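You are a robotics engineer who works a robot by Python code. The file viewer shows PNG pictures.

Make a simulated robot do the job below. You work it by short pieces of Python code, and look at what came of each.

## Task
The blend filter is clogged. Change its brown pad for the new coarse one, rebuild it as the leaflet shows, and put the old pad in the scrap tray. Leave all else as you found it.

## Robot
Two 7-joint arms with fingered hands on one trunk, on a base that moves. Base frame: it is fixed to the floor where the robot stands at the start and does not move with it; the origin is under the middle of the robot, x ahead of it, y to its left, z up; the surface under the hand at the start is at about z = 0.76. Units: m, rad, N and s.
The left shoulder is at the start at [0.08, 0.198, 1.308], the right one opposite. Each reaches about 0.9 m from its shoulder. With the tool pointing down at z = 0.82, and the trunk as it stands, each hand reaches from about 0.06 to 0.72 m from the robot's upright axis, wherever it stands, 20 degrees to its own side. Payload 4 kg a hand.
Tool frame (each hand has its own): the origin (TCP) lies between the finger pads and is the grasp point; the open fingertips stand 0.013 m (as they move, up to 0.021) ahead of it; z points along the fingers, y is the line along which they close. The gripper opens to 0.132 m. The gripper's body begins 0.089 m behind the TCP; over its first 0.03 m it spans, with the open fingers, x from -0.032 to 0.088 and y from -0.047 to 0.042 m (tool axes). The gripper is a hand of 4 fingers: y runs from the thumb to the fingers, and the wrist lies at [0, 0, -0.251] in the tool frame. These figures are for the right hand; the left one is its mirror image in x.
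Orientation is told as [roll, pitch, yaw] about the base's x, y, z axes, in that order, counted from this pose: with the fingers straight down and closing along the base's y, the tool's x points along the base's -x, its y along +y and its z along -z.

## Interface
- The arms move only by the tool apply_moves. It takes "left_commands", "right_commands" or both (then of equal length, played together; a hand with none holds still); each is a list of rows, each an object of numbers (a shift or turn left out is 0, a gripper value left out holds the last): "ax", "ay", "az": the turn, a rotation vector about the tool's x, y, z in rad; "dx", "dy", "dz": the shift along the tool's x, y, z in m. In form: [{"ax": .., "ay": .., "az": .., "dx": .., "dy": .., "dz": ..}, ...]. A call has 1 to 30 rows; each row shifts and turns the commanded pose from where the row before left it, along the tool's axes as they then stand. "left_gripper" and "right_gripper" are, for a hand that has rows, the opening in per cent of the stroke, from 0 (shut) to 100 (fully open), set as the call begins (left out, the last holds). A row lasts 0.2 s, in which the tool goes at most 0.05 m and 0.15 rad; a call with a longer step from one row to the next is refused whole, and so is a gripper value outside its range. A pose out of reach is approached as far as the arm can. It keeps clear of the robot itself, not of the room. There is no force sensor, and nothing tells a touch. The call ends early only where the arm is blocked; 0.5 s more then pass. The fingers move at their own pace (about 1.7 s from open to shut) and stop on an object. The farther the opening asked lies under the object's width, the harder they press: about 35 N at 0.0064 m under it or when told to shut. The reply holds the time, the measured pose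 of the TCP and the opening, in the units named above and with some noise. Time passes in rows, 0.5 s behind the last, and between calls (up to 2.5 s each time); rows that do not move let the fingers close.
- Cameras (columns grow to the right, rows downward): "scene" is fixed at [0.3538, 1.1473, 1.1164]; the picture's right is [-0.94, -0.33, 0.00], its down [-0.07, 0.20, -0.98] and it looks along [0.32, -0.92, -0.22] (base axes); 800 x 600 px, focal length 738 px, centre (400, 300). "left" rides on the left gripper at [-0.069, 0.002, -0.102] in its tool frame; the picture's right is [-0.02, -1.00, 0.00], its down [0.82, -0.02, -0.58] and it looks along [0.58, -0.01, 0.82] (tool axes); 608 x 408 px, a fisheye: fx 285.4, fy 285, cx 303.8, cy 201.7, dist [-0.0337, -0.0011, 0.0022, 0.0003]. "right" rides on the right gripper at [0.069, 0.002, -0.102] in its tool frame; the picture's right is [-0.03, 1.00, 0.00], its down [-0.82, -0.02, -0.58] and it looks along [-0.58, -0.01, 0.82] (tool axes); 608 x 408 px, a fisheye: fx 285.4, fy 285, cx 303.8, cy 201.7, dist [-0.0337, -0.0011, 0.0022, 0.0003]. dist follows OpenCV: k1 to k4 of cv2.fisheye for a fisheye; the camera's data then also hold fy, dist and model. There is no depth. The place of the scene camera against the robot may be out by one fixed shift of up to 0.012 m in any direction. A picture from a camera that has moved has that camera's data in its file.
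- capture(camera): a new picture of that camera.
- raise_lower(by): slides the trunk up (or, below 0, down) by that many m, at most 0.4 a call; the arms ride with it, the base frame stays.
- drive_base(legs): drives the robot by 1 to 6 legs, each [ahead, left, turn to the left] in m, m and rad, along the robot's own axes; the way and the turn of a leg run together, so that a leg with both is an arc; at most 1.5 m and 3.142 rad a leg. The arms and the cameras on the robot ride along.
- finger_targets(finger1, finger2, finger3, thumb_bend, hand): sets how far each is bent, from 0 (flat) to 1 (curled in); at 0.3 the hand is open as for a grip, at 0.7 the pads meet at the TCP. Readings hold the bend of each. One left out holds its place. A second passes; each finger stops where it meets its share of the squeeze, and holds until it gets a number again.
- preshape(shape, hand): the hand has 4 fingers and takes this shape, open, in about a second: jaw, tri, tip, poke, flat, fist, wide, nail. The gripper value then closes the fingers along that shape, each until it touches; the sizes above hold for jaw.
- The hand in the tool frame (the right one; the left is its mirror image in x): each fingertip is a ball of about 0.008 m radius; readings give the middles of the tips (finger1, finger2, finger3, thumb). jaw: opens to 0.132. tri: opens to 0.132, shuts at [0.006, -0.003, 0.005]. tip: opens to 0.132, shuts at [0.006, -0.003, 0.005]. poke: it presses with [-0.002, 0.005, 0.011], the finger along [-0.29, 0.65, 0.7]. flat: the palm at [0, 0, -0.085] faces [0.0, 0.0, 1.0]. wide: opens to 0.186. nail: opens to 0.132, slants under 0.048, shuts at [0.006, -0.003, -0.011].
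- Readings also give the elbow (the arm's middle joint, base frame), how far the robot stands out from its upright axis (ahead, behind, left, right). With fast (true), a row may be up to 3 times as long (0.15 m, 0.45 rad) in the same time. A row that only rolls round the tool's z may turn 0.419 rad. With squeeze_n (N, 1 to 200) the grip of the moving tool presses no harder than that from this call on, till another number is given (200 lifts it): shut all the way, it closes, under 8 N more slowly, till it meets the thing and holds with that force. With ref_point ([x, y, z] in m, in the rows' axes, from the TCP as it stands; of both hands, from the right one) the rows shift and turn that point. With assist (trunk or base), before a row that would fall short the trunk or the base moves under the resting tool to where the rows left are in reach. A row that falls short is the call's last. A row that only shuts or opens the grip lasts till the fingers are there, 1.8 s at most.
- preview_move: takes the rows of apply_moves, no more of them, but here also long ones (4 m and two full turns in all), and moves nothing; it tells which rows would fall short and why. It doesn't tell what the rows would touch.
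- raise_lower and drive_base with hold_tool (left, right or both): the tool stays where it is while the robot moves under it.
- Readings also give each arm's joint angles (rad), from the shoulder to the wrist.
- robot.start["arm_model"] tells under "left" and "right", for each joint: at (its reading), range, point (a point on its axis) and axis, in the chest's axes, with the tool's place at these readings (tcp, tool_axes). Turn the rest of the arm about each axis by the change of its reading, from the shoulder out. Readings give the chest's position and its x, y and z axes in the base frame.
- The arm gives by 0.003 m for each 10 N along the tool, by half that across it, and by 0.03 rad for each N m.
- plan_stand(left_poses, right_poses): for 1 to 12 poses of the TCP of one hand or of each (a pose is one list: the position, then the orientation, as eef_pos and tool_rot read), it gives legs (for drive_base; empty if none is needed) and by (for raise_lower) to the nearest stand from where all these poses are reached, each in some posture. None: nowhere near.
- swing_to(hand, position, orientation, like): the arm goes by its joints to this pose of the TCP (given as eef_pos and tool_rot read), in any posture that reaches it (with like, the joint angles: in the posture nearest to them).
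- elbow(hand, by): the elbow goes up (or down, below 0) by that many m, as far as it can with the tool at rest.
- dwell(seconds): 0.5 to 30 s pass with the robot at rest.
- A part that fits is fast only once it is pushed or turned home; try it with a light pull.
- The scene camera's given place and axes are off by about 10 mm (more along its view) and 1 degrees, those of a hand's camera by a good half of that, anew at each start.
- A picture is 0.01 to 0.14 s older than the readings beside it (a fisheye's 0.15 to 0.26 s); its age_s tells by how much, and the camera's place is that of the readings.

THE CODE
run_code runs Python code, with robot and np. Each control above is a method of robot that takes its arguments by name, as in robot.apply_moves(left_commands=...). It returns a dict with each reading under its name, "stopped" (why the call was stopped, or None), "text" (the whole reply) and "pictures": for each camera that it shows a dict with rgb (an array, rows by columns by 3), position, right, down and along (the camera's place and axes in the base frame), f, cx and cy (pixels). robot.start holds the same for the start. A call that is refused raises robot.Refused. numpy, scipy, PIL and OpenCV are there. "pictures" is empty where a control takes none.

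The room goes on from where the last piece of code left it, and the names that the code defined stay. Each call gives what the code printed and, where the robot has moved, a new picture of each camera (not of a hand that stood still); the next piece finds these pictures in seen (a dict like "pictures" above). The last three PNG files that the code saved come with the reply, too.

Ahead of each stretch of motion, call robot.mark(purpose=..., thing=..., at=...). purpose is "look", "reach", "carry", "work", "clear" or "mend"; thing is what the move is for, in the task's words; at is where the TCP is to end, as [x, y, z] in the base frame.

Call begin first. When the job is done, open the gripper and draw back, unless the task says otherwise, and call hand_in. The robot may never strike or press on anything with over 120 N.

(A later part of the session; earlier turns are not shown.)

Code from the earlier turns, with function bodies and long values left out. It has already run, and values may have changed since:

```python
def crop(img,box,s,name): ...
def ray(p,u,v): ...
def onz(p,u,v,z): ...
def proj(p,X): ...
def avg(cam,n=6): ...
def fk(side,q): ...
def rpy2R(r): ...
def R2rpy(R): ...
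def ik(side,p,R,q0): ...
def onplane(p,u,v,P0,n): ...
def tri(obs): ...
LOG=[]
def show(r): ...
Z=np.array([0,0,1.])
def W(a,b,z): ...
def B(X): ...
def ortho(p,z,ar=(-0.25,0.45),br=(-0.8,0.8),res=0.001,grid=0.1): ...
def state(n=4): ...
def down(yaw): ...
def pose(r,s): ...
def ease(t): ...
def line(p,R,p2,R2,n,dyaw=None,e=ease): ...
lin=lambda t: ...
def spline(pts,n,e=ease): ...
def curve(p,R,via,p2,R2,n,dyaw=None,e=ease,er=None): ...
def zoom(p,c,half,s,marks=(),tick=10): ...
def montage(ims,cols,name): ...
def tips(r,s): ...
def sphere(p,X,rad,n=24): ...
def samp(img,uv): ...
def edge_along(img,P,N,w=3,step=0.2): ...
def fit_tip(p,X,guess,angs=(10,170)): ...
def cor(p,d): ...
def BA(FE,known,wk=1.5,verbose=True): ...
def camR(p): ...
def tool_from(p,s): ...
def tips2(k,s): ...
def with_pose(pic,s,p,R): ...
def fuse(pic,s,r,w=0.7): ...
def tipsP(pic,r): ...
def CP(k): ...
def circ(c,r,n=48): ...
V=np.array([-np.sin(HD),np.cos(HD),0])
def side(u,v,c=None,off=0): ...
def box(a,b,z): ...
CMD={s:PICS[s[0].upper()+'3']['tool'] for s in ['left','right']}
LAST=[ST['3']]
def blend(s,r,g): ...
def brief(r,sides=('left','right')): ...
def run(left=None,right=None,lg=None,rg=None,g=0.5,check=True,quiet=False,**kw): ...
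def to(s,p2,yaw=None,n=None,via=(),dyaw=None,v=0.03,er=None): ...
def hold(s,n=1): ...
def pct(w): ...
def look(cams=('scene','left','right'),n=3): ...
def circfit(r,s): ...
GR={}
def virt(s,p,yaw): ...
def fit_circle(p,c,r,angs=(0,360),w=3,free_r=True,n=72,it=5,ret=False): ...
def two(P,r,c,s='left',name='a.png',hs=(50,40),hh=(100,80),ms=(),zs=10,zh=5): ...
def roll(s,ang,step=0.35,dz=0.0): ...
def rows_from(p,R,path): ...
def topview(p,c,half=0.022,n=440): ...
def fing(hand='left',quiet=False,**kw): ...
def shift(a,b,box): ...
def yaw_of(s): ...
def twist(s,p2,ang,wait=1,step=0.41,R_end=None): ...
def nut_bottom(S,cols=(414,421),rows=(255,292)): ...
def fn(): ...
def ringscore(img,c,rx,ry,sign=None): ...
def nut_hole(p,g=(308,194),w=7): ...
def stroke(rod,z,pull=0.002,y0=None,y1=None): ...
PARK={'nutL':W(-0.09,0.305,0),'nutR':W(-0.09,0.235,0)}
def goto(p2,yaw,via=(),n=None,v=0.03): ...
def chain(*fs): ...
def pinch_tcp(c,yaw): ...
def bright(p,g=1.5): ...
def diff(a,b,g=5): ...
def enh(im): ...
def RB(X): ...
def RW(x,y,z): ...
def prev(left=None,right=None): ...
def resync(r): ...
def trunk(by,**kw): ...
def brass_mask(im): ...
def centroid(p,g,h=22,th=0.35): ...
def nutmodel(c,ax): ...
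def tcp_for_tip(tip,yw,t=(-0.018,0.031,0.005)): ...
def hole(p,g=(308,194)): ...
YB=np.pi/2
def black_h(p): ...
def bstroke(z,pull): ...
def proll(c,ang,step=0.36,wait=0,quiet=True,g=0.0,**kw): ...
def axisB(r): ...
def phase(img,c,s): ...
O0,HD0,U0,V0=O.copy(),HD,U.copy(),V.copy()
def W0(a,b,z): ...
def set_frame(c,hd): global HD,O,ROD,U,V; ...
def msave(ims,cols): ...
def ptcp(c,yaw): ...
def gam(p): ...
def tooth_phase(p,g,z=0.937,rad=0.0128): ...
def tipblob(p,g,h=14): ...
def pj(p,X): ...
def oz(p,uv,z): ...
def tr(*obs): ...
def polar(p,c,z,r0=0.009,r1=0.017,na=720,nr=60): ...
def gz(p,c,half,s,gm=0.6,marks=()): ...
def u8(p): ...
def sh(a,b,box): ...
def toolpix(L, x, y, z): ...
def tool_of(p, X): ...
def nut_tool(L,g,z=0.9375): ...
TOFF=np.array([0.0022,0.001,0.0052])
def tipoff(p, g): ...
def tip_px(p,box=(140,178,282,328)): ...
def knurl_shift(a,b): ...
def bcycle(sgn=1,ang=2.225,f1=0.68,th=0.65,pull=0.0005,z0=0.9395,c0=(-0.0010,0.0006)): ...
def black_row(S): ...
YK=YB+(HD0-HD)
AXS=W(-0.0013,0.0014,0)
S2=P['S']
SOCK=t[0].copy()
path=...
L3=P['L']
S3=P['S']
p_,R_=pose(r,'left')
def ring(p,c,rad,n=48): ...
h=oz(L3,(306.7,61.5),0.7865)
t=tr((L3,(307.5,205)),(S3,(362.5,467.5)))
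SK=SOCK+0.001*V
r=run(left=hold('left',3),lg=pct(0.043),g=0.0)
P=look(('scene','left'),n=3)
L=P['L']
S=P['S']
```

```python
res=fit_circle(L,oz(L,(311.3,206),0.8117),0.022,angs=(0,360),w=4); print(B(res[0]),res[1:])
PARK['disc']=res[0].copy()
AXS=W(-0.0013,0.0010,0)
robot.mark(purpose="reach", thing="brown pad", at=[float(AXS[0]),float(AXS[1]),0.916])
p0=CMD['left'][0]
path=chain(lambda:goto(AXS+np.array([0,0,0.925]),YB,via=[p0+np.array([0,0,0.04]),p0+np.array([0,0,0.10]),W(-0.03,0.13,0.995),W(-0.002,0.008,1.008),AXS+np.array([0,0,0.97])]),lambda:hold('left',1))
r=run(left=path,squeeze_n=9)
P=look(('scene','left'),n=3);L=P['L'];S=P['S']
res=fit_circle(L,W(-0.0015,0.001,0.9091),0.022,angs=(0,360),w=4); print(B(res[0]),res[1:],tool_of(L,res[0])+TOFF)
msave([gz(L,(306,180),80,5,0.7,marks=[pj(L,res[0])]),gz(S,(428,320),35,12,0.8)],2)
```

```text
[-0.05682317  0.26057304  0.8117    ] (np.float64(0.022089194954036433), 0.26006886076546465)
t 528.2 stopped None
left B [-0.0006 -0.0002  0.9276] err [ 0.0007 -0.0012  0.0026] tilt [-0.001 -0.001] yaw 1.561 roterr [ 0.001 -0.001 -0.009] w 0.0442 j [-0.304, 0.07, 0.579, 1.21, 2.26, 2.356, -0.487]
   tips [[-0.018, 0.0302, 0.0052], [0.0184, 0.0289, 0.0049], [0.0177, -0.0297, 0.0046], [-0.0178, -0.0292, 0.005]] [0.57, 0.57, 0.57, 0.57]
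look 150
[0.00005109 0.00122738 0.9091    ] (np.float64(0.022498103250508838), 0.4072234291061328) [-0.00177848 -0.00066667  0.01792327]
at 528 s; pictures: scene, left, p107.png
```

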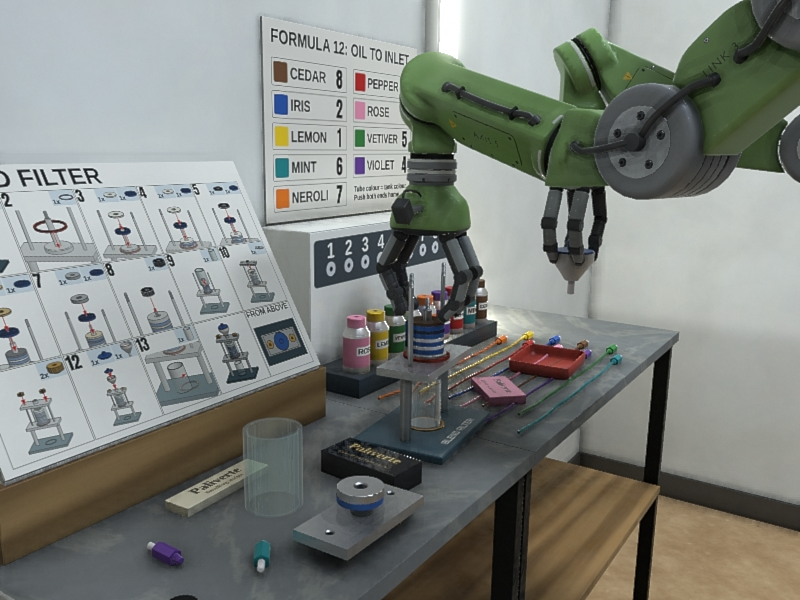

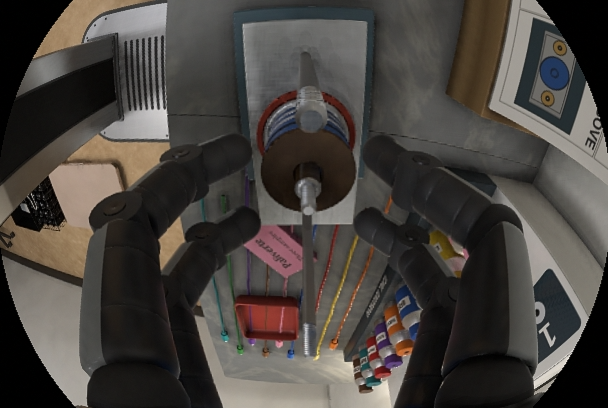

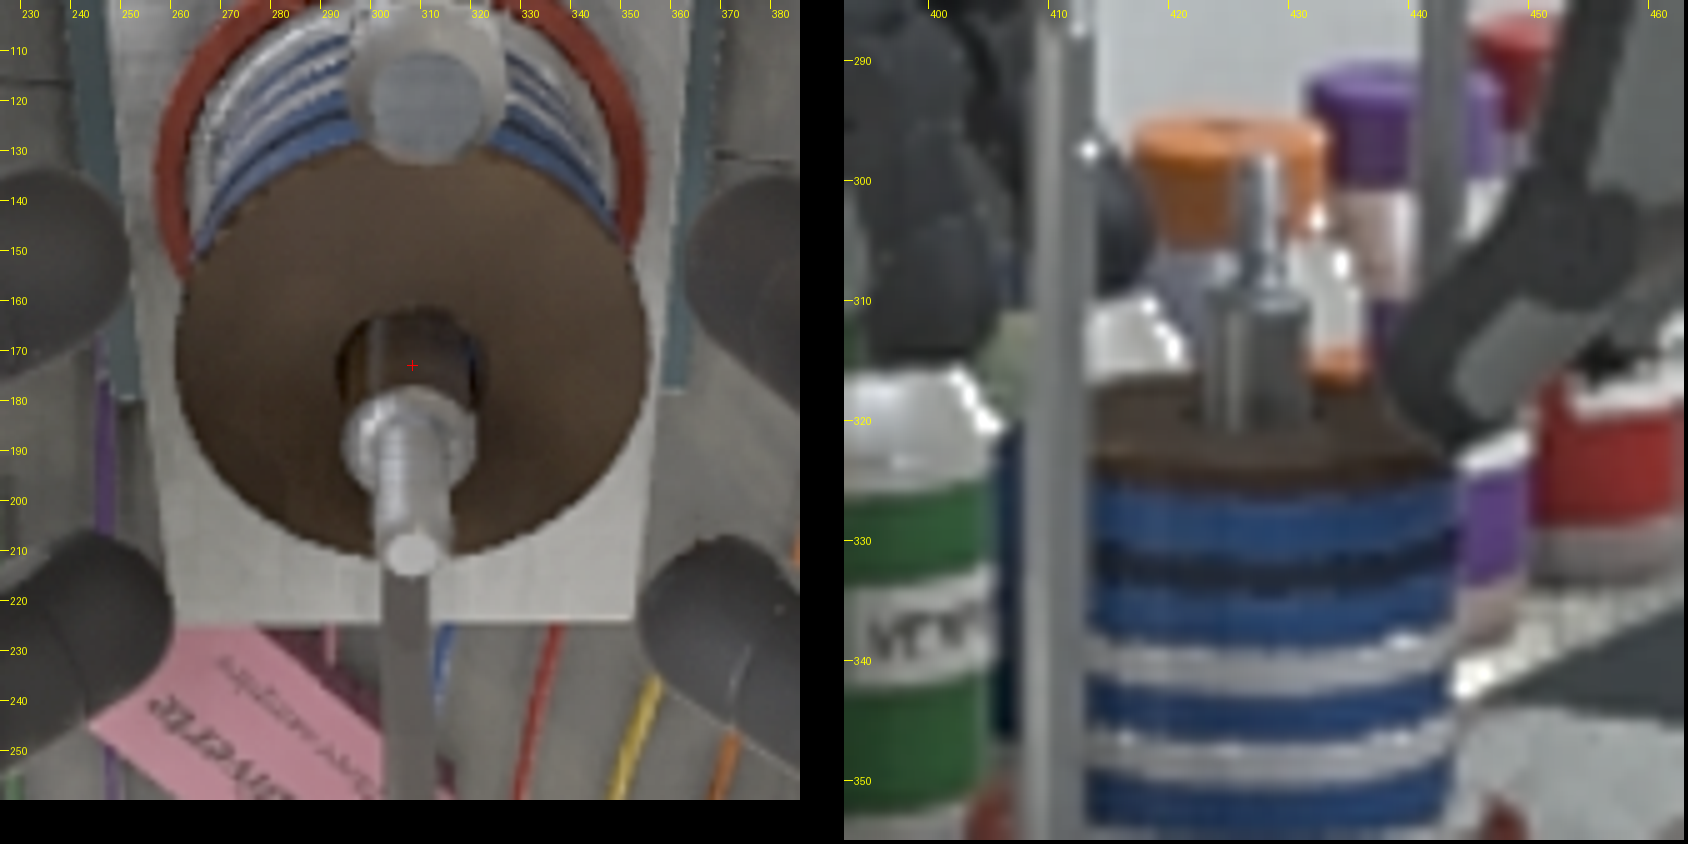

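```python
AXS=W(-0.0005,0.0008,0)
r=run(left=chain(lambda:goto(AXS+np.array([0,0,0.9158]),YB,n=3),lambda:hold('left',1)),g=0.0)
r=run(left=hold('left',5),lg=0,g=0.0)
GR['pad']=np.array(r['left_eef_pos'])
robot.mark(purpose="carry", thing="brown pad", at=[float(AXS[0]),float(AXS[1]),0.925])
r=run(left=chain(lambda:goto(AXS+np.array([0,0,0.924]),YB,n=3),lambda:hold('left',1)),g=0.0)
P=look(('scene','left'),n=3);L=P['L'];S=P['S']
print(sh(CP('S82'),S,(375,345,470,385)))
msave([gz(L,(306,190),80,5,0.7),gz(S,(428,320),33,12,0.8)],2)
```

```text
t 529.6 stopped None
left B [-0.0016 -0.0007  0.9149] err [-0.0011 -0.0015 -0.0009] tilt [-0.003  0.   ] yaw 1.57 roterr [-0.    -0.003 -0.   ] w 0.0442 j [-0.302, 0.082, 0.545, 1.206, 2.293, 2.309, -0.447]
   tips [[-0.018, 0.0302, 0.0052], [0.0184, 0.0289, 0.0049], [0.0177, -0.0297, 0.0046], [-0.0178, -0.0292, 0.005]] [0.57, 0.57, 0.57, 0.57]
t 531.7 stopped None
left B [-0.0012 -0.0011  0.9157] err [-0.0007 -0.0019 -0.0001] tilt [-0.003  0.   ] yaw 1.57 roterr [-0.    -0.003 -0.   ] w 0.0273 j [-0.304, 0.082, 0.545, 1.206, 2.292, 2.311, -0.449]
   tips [[-0.0186, 0.0211, 0.0055], [0.0185, 0.0181, 0.0058], [0.0182, -0.0186, 0.0051], [-0.0186, -0.0207, 0.0049]] [0.63, 0.64, 0.63, 0.61]
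t 533.0 stopped None
left B [-0.0019 -0.0013  0.9222] err [-0.0014 -0.0021 -0.0018] tilt [-0.003  0.   ] yaw 1.57 roterr [-0.    -0.003 -0.   ] w 0.0223 j [-0.304, 0.077, 0.565, 1.208, 2.272, 2.342, -0.469]
   tips [[-0.0182, 0.018, 0.004], [0.0181, 0.0152, 0.0043], [0.0179, -0.017, 0.0039], [-0.0195, -0.0173, 0.0044]] [0.64, 0.66, 0.65, 0.63]
look 151
[0.01 0.12]
at 533 s; pictures: scene, left, p108.png
```

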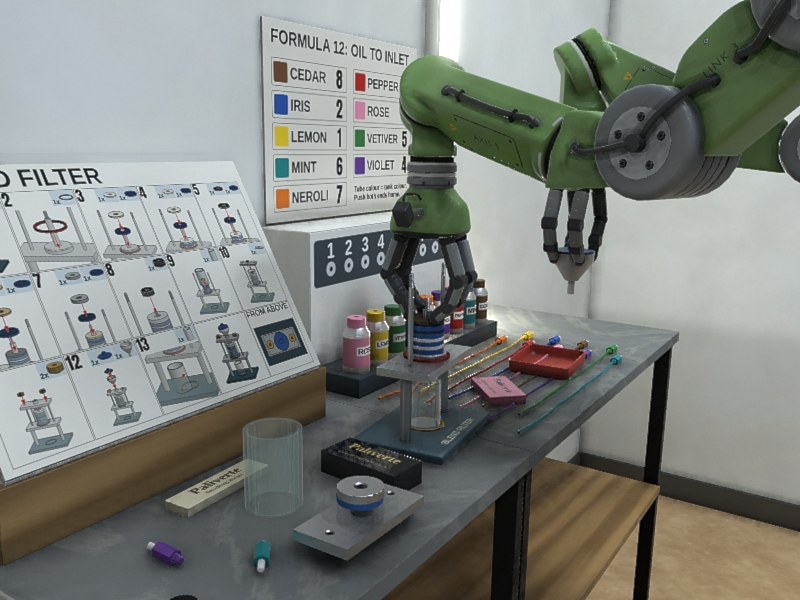

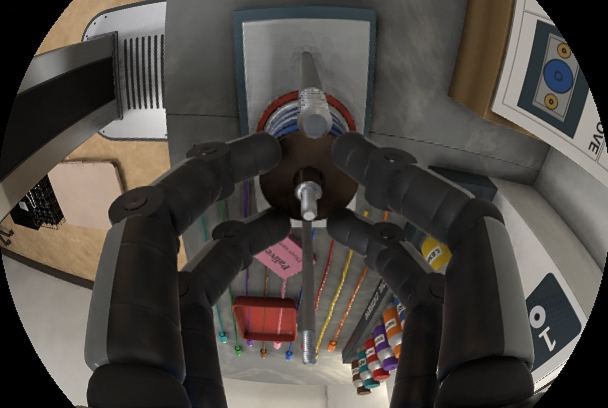

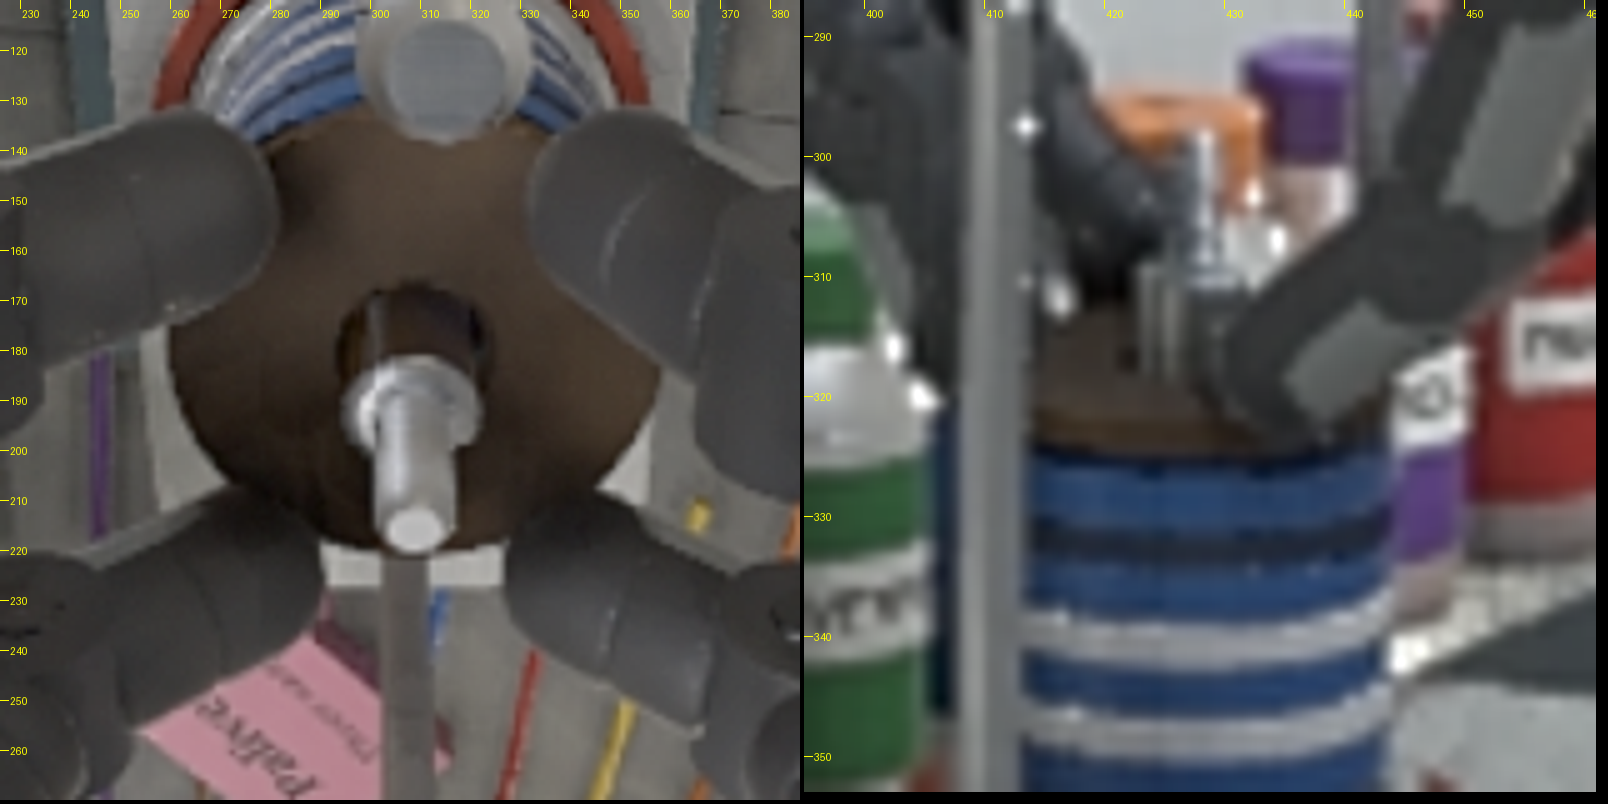

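```python
AXS=W(0.0,0.0022,0)
robot.mark(purpose="mend", thing="brown pad", at=[float(AXS[0]),float(AXS[1]),0.914])
r=run(left=chain(lambda:hold('left',1),lambda:goto(AXS+np.array([0,0,0.9145]),YB,n=3),lambda:hold('left',2)),lg=pct(0.040),g=0.0)
P=look(('scene','left'),n=3);L=P['L'];S=P['S']
res=fit_circle(L,W(-0.0005,0.001,0.9091),0.022,angs=(0,360),w=4); print(B(res[0]),res[1:],tool_of(L,res[0])+TOFF)
msave([gz(L,(306,190),80,5,0.7,marks=[pj(L,res[0])]),gz(S,(428,320),33,12,0.8)],2)
```

```text
t 535.1 stopped None
left B [-0.0005  0.0017  0.913 ] err [-0.0005 -0.0005 -0.0015] tilt [-0.003  0.   ] yaw 1.57 roterr [-0.    -0.003 -0.   ] w 0.0405 j [-0.298, 0.082, 0.539, 1.206, 2.299, 2.302, -0.445]
   tips [[-0.0182, 0.0281, 0.0055], [0.0177, 0.0286, 0.0053], [0.0184, -0.0279, 0.0049], [-0.0188, -0.0284, 0.0046]] [0.58, 0.58, 0.58, 0.58]
look 152
[-0.00146668  0.00210873  0.9091    ] (np.float64(0.022089158726474885), 0.243508512153959) [-0.00064651  0.00055335  0.00344456]
at 535 s; pictures: scene, left, p109.png
```

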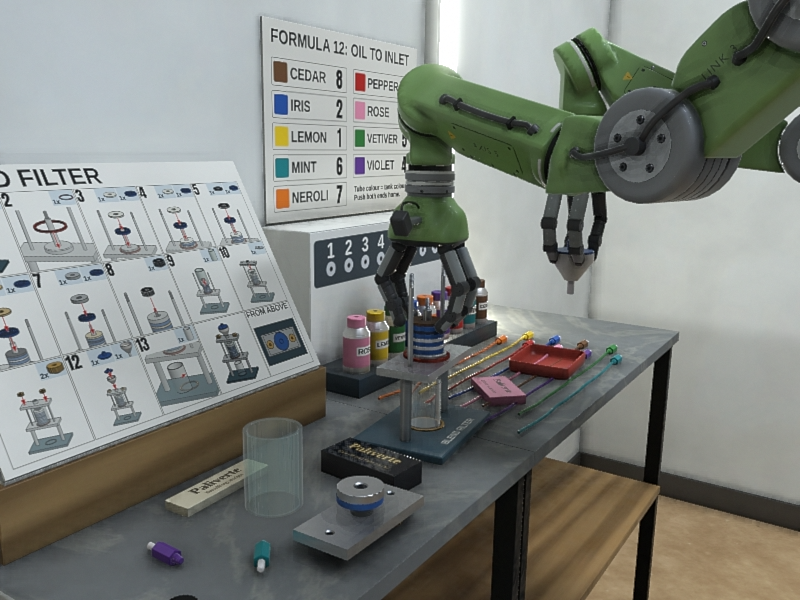

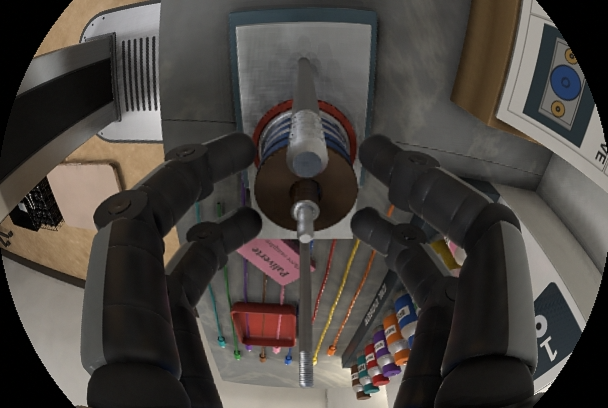

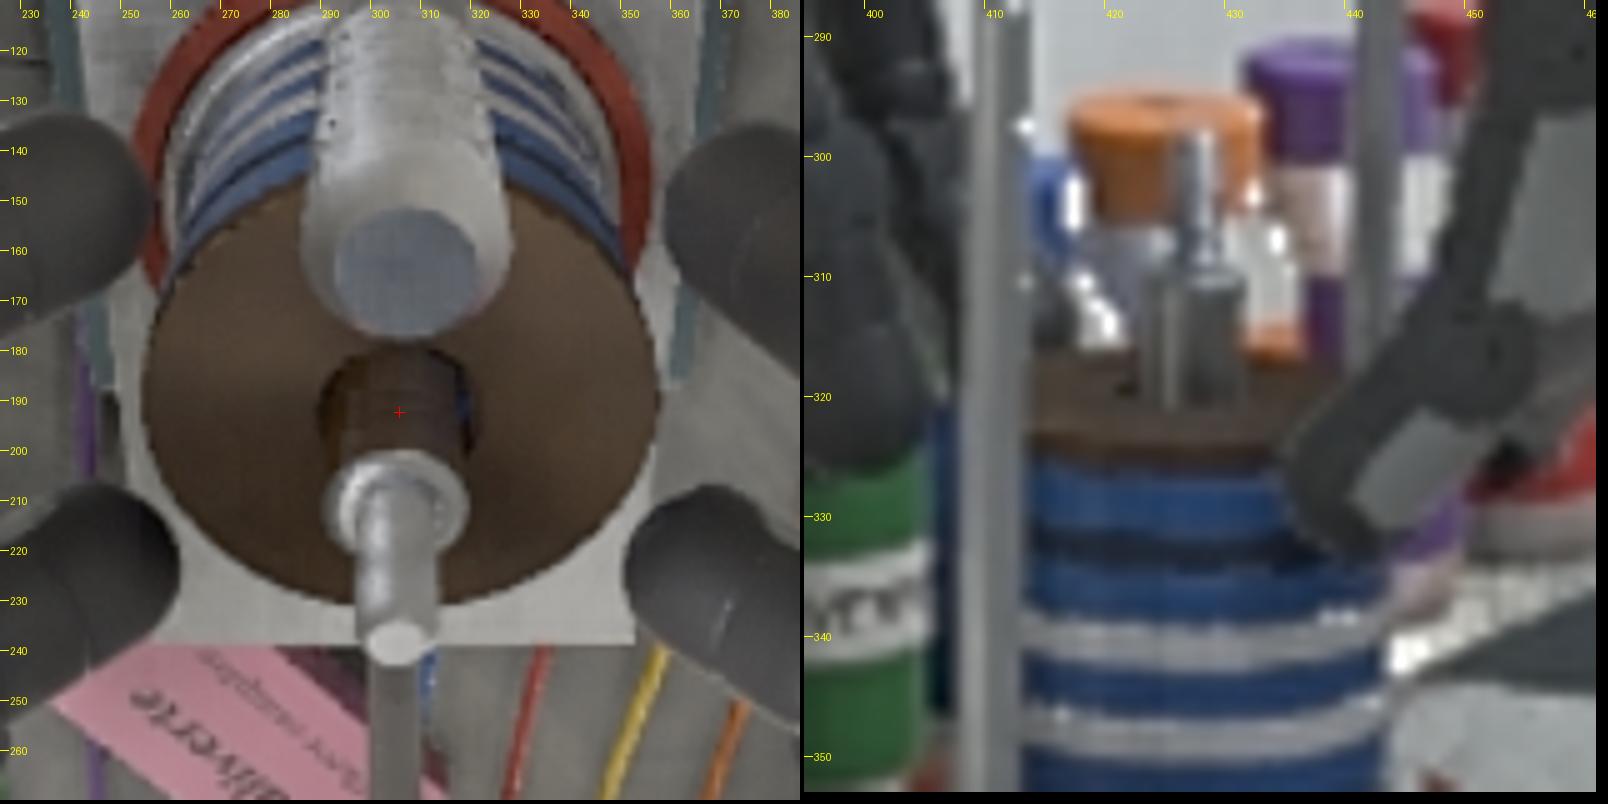

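```python
import inspect
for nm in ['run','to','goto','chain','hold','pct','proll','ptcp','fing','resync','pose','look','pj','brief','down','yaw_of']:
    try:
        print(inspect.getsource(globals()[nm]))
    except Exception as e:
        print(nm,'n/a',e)
P=look(('scene','left'),2)
S=P['S'];L=P['L']
c=pj(S,W(0,0,0.91))
print(c)
msave([gz(S,c,(60,45),7),gz(L,(304,200),(120,90),4)],2)
```

```text
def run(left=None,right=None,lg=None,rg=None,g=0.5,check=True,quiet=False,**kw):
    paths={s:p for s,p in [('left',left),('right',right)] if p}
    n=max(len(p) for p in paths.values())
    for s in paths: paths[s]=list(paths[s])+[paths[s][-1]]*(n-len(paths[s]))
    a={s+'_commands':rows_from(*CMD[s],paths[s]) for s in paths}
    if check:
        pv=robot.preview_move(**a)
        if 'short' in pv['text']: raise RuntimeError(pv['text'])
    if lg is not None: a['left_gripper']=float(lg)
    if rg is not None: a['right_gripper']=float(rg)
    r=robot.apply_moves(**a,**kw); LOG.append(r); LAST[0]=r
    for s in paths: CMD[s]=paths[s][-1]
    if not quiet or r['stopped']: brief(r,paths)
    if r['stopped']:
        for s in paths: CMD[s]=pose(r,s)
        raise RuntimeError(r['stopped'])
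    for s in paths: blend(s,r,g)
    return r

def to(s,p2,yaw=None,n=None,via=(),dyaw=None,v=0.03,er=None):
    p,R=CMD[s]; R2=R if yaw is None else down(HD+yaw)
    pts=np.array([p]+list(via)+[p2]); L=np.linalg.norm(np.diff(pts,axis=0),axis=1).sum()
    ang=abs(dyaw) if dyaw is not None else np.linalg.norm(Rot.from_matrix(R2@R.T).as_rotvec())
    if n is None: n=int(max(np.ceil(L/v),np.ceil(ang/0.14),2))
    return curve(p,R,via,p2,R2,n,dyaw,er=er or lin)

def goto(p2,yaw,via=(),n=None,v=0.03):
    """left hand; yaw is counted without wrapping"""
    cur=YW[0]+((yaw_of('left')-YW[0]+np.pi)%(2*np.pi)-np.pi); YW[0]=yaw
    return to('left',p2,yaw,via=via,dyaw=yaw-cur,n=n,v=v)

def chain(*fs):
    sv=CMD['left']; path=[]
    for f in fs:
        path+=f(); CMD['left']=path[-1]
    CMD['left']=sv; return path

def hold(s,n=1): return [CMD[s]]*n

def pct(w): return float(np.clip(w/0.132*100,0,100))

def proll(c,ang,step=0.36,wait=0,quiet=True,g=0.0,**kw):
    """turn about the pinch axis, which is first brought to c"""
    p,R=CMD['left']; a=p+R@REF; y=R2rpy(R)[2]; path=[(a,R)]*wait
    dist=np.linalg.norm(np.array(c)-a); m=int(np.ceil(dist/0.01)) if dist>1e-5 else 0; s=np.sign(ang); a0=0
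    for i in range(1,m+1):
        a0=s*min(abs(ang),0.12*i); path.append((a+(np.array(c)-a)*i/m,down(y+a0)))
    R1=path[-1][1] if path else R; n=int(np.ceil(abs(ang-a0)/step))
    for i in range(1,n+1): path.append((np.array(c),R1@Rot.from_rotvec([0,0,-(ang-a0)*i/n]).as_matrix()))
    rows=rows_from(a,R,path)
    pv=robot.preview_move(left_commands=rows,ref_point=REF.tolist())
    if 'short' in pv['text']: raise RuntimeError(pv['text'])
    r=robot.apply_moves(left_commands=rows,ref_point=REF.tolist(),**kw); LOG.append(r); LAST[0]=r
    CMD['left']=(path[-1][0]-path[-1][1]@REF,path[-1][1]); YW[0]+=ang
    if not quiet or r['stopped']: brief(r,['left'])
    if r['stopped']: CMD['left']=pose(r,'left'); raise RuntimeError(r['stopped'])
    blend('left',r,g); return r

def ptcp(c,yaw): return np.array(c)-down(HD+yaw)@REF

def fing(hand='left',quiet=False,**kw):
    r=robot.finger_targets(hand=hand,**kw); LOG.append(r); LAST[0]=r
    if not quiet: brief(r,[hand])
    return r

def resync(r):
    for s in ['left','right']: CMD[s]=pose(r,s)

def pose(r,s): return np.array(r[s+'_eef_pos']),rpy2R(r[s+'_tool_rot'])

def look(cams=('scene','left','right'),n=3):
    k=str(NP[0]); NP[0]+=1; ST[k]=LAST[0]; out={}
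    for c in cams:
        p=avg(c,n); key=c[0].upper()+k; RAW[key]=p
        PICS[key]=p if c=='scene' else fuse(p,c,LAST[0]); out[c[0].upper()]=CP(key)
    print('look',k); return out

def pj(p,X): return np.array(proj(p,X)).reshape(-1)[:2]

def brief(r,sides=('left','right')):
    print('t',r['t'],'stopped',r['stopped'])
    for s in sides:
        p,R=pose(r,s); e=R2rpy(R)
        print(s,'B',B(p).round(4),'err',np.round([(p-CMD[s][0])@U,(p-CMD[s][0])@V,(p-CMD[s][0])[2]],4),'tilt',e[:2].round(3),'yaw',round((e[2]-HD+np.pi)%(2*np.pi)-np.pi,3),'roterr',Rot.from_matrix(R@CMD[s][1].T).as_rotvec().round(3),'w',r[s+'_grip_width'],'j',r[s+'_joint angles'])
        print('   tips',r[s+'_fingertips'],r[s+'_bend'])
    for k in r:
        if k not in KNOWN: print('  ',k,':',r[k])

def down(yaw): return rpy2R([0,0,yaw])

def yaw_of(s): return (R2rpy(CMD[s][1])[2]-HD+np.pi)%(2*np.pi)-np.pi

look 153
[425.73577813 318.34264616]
at 535 s; pictures: p110.png
```

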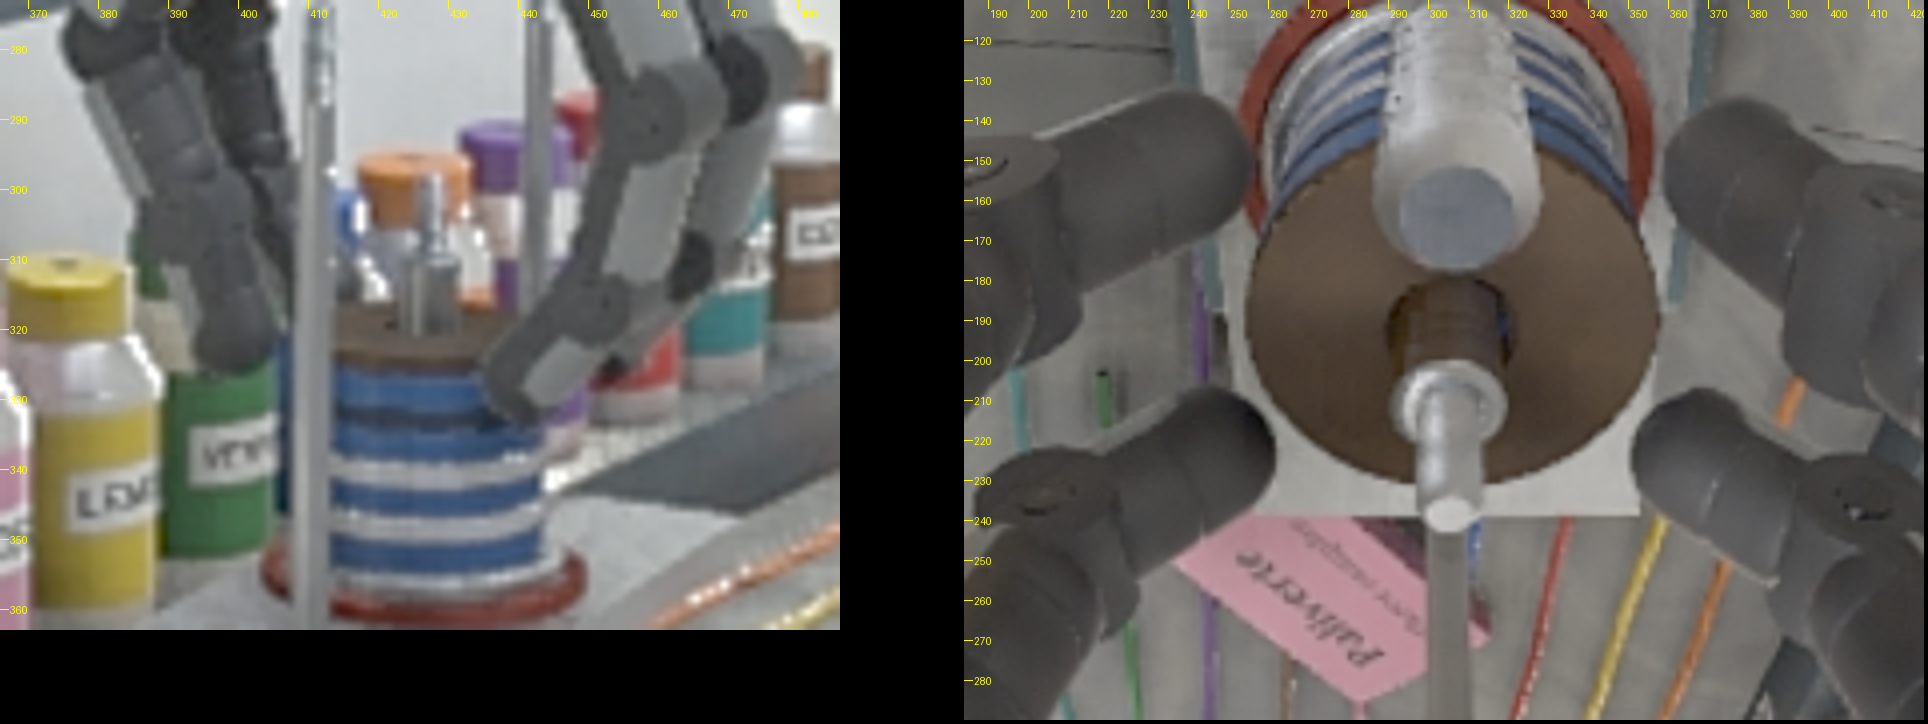

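```python
print(LAST[0]['text'])
for r in LOG[-8:]:
    p,R=pose(r,'left'); print(r['t'],B(p).round(4),r['left_grip_width'],r['left_fingertips'])
print(B(CMD['left'][0]))
```

```text
t: 535.1
left_eef_pos: [0.6107, 0.288, 0.913]
left_tool_rot: [-0.003, 0.0, 1.429]
left_grip_width: 0.0405
left_shape: tri
left_bend: [0.58, 0.58, 0.58, 0.58]
left_fingertips: [[-0.0182, 0.0281, 0.0055], [0.0177, 0.0286, 0.0053], [0.0184, -0.0279, 0.0049], [-0.0188, -0.0284, 0.0046]]
left_joint angles: [-0.298, 0.082, 0.539, 1.206, 2.299, 2.302, -0.445]
left_elbow: [0.3458, 0.4432, 1.1255]
right_eef_pos: [0.4564, 0.0879, 0.9759]
right_tool_rot: [0.003, 0.0, -0.26]
right_grip_width: 0.0324
right_shape: jaw
right_bend: [0.6, 0.6, 0.61, 0.6]
right_fingertips: [[0.0186, 0.0248, 0.0048], [-0.0173, 0.0249, 0.0051], [-0.0179, -0.0241, 0.0051], [0.019, -0.0232, 0.005]]
right_joint angles: [-0.105, -0.471, 0.972, 1.525, 1.962, 2.737, 0.517]
right_elbow: [0.1663, 0.1299, 1.1282]
left joints allow a turn about the tool's z of: [2.618, -3.491]
trunk travel left (down, up): [-0.816, 0.024]
robot x, y, heading: [0.0966, 0.3459, -0.237]
stands out: [0.575, 0.275, 0.282, 0.275]
chest position: [0.1036, 0.3437, 1.406]
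chest axes: [[0.9715, -0.2372, -0.0019], [0.2372, 0.9715, 0.0003], [0.0018, -0.0007, 1.0]]
521.5 [-0.0594  0.2602  0.8234] 0.0269 [[-0.0181, 0.0195, 0.0038], [0.0179, 0.0163, 0.0035], [0.0189, -0.0189, 0.0045], [-0.0188, -0.02, 0.0038]]
522.7 [-0.0582  0.2608  0.8083] 0.027 [[-0.0181, 0.0195, 0.0038], [0.0179, 0.0163, 0.0035], [0.0189, -0.0189, 0.0045], [-0.0188, -0.02, 0.0038]]
524.4 [-0.0584  0.2611  0.8066] 0.0442 [[-0.018, 0.0302, 0.0052], [0.0184, 0.0289, 0.0049], [0.0177, -0.0297, 0.0046], [-0.0183, -0.0295, 0.0047]]
528.2 [-0.0006 -0.0002  0.9276] 0.0442 [[-0.018, 0.0302, 0.0052], [0.0184, 0.0289, 0.0049], [0.0177, -0.0297, 0.0046], [-0.0178, -0.0292, 0.005]]
529.6 [-0.0016 -0.0007  0.9149] 0.0442 [[-0.018, 0.0302, 0.0052], [0.0184, 0.0289, 0.0049], [0.0177, -0.0297, 0.0046], [-0.0178, -0.0292, 0.005]]
531.7 [-0.0012 -0.0011  0.9157] 0.0273 [[-0.0186, 0.0211, 0.0055], [0.0185, 0.0181, 0.0058], [0.0182, -0.0186, 0.0051], [-0.0186, -0.0207, 0.0049]]
533.0 [-0.0019 -0.0013  0.9222] 0.0223 [[-0.0182, 0.018, 0.004], [0.0181, 0.0152, 0.0043], [0.0179, -0.017, 0.0039], [-0.0195, -0.0173, 0.0044]]
535.1 [-0.0005  0.0017  0.913 ] 0.0405 [[-0.0182, 0.0281, 0.0055], [0.0177, 0.0286, 0.0053], [0.0184, -0.0279, 0.0049], [-0.0188, -0.0284, 0.0046]]
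[-0.      0.0022  0.9145]
at 535 s; pictures: none, as the robot has not moved
```

```python
robot.mark(purpose="reach", thing="brown pad", at=[float(v) for v in CMD['left'][0]])
r=run(left=hold('left',1),lg=0,squeeze_n=10,g=0.0)
p0=CMD['left'][0].copy()
robot.mark(purpose="carry", thing="brown pad", at=[float(v) for v in p0+Z*0.1])
r=run(left=to('left',p0+Z*0.009,n=3),g=0.0)
P=look(('scene','left'),2); S=P['S'];L=P['L']
c=pj(S,W(0,0,0.91))
print(sh(CP('S82'),S,(375,345,470,385)))
msave([gz(S,c,(60,45),7),gz(L,(304,200),(120,90),4)],2)
```

```text
t 536.2 stopped None
left B [-0.001   0.0018  0.9129] err [-0.001  -0.0004 -0.0016] tilt [-0.003  0.   ] yaw 1.57 roterr [-0.    -0.003 -0.   ] w 0.0274 j [-0.298, 0.082, 0.539, 1.206, 2.299, 2.302, -0.445]
   tips [[-0.0178, 0.0195, 0.0046], [0.0184, 0.0194, 0.0051], [0.0179, -0.0206, 0.0051], [-0.0183, -0.0209, 0.0036]] [0.63, 0.63, 0.62, 0.61]
t 537.1 stopped None
left B [-0.0002  0.0003  0.9227] err [-0.0002 -0.0019 -0.0008] tilt [-0.003  0.   ] yaw 1.57 roterr [-0.    -0.003 -0.   ] w 0.0274 j [-0.297, 0.073, 0.565, 1.21, 2.274, 2.339, -0.473]
   tips [[-0.0178, 0.0195, 0.0046], [0.0184, 0.0194, 0.0051], [0.0179, -0.0206, 0.0051], [-0.019, -0.0195, 0.0044]] [0.64, 0.63, 0.63, 0.62]
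look 154
[0.01 0.13]
at 537 s; pictures: scene, left, p111.png
```

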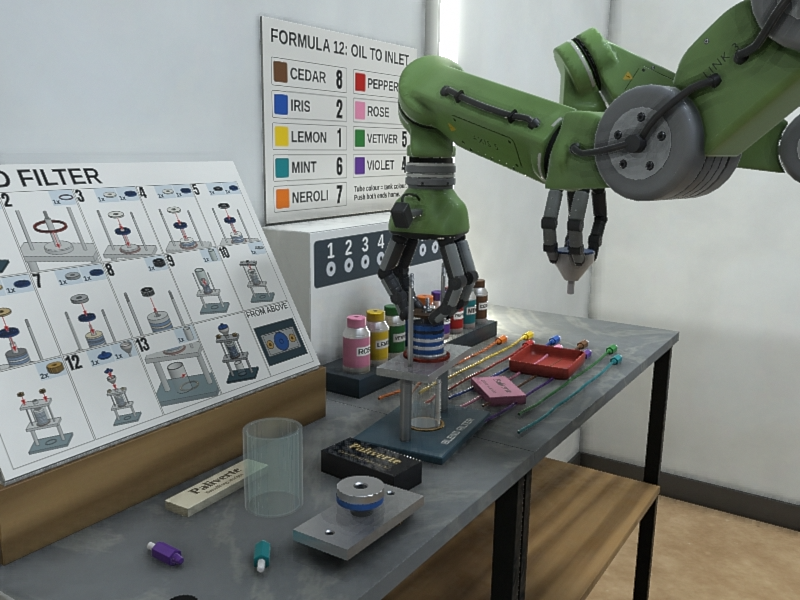

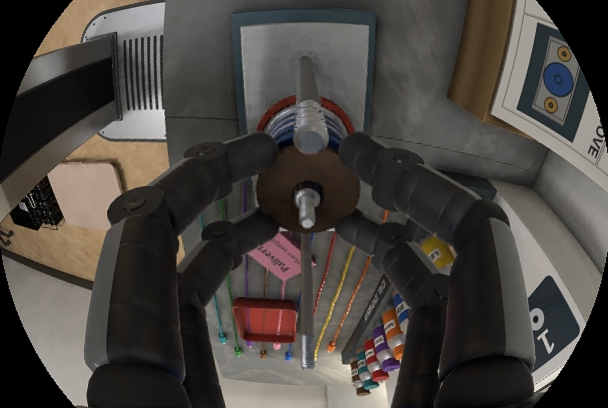

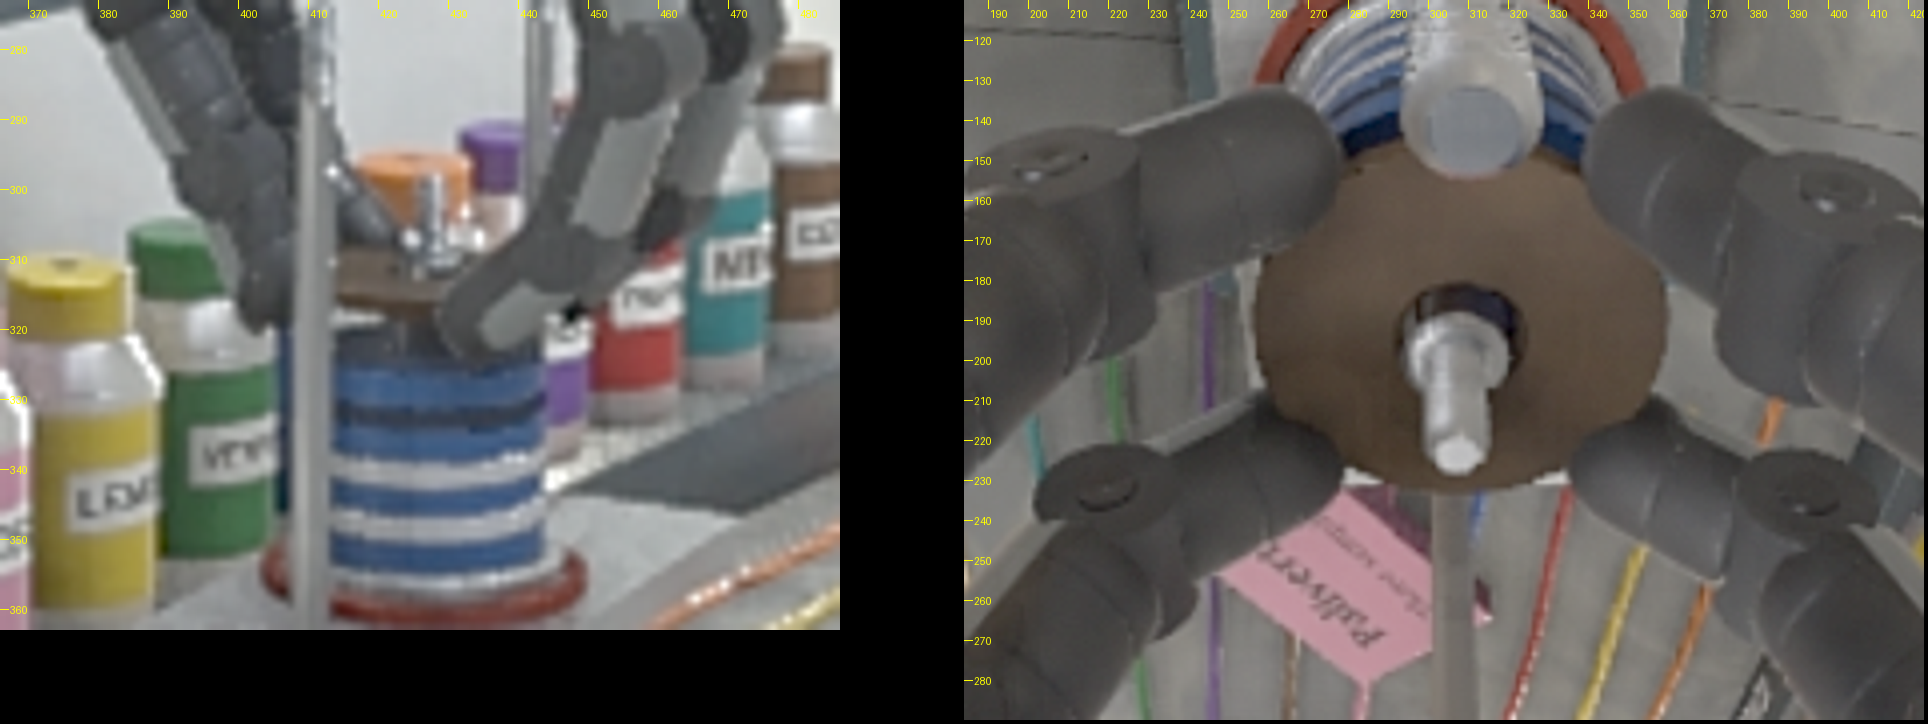

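```python
def B0(X): X=np.array(X)-O0; return np.array([X@U0,X@V0,X[2]])
S=CP('S154')
mk=[np.array(ring(S,W0(-0.092,0.05,0.76),0.022)),np.array(ring(S,W0(-0.092,0.0,0.76),0.022))]
msave([gz(S,(430,455),(130,80),5,0.7,mk)],1)
for nm,uv,z in [('base FL',(440,463),0.76),('base FR',(487,420),0.76),('box front bottom',(421,483),0.76),('box front left bottom',(406,496),0.76),('edge',(500,490),0.76)]:
    print(nm,B0(oz(S,uv,z)).round(3),B(oz(S,uv,z)).round(3))
print(B(W0(-0.092,0.05,0)))
```

```text
base FL [-0.056  0.075  0.76 ] [-0.057  0.073  0.76 ]
base FR [-0.038 -0.08   0.76 ] [-0.056 -0.082  0.76 ]
box front bottom [-0.066  0.131  0.76 ] [-0.059  0.13   0.76 ]
box front left bottom [-0.069  0.166  0.76 ] [-0.059  0.165  0.76 ]
edge [-0.143  0.096  0.76 ] [-0.14   0.104  0.76 ]
[-0.09503345  0.05278441  0.        ]
at 537 s; pictures: p112.png
```

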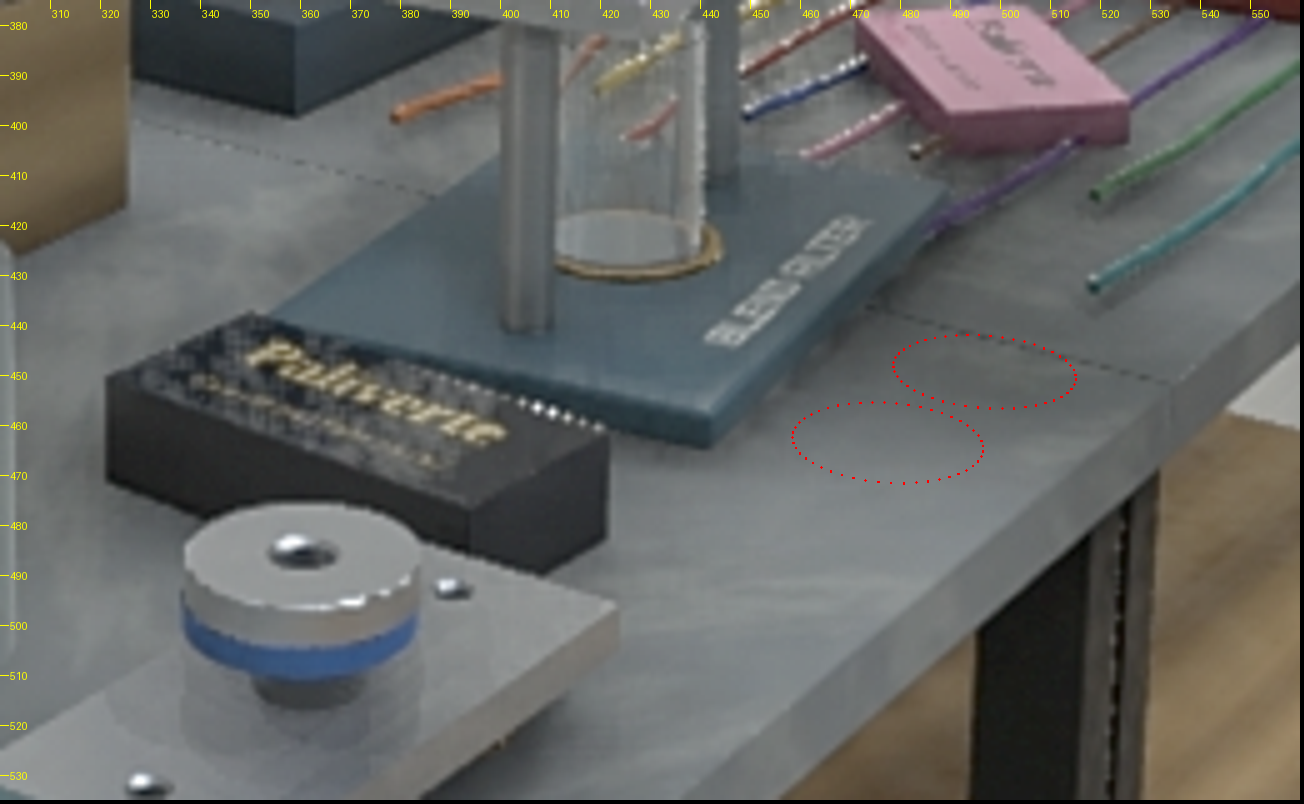

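```python
PARK['old']=W(-0.096,0.053,0)
tgt=PARK['old']+Z*0.7755
robot.mark(purpose="carry", thing="brown pad", at=[float(v) for v in tgt])
YO=np.pi-0.06
p0=CMD['left'][0].copy()
path=chain(lambda:goto(W(0,0.0022,0.953),YB,n=3),
           lambda:goto(W(-0.075,0.004,0.960),YB,via=[W(-0.006,0.002,0.964),W(-0.04,0.002,0.968)],n=4),
           lambda:goto(PARK['old']+Z*0.80,YO,via=[W(-0.10,0.02,0.93),W(-0.10,0.048,0.86)],n=12))
print([B(p).round(3).tolist() for p,R in path])
r=run(left=path,g=0.5)
P=look(('scene','left'),2); S=P['S'];L=P['L']
msave([gz(S,pj(S,tgt),(70,50),6),gz(L,(304,200),(150,100),3,marks=[np.array(ring(L,PARK['old']+Z*0.76,0.022))])],2)
```

```text
[[-0.0, 0.002, 0.932], [-0.0, 0.002, 0.944], [-0.0, 0.002, 0.953], [-0.008, 0.002, 0.965], [-0.034, 0.002, 0.968], [-0.059, 0.003, 0.965], [-0.075, 0.004, 0.96], [-0.082, 0.007, 0.955], [-0.091, 0.011, 0.947], [-0.098, 0.017, 0.936], [-0.1, 0.024, 0.922], [-0.101, 0.032, 0.906], [-0.101, 0.04, 0.888], [-0.1, 0.046, 0.869], [-0.1, 0.049, 0.851], [-0.099, 0.051, 0.835], [-0.098, 0.052, 0.82], [-0.097, 0.053, 0.808], [-0.096, 0.053, 0.8]]
t 541.4 stopped None
left B [-0.0972  0.0524  0.8006] err [-0.0012 -0.0006  0.0006] tilt [-0.001 -0.002] yaw 3.078 roterr [ 0.001  0.002 -0.003] w 0.0273 j [-0.269, -0.089, 0.154, 1.567, 2.478, 2.004, 1.211]
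   tips [[-0.0178, 0.0195, 0.0046], [0.0184, 0.0194, 0.0051], [0.0179, -0.0206, 0.0051], [-0.019, -0.0195, 0.0044]] [0.64, 0.63, 0.62, 0.61]
look 155
at 541 s; pictures: scene, left, p113.png
```

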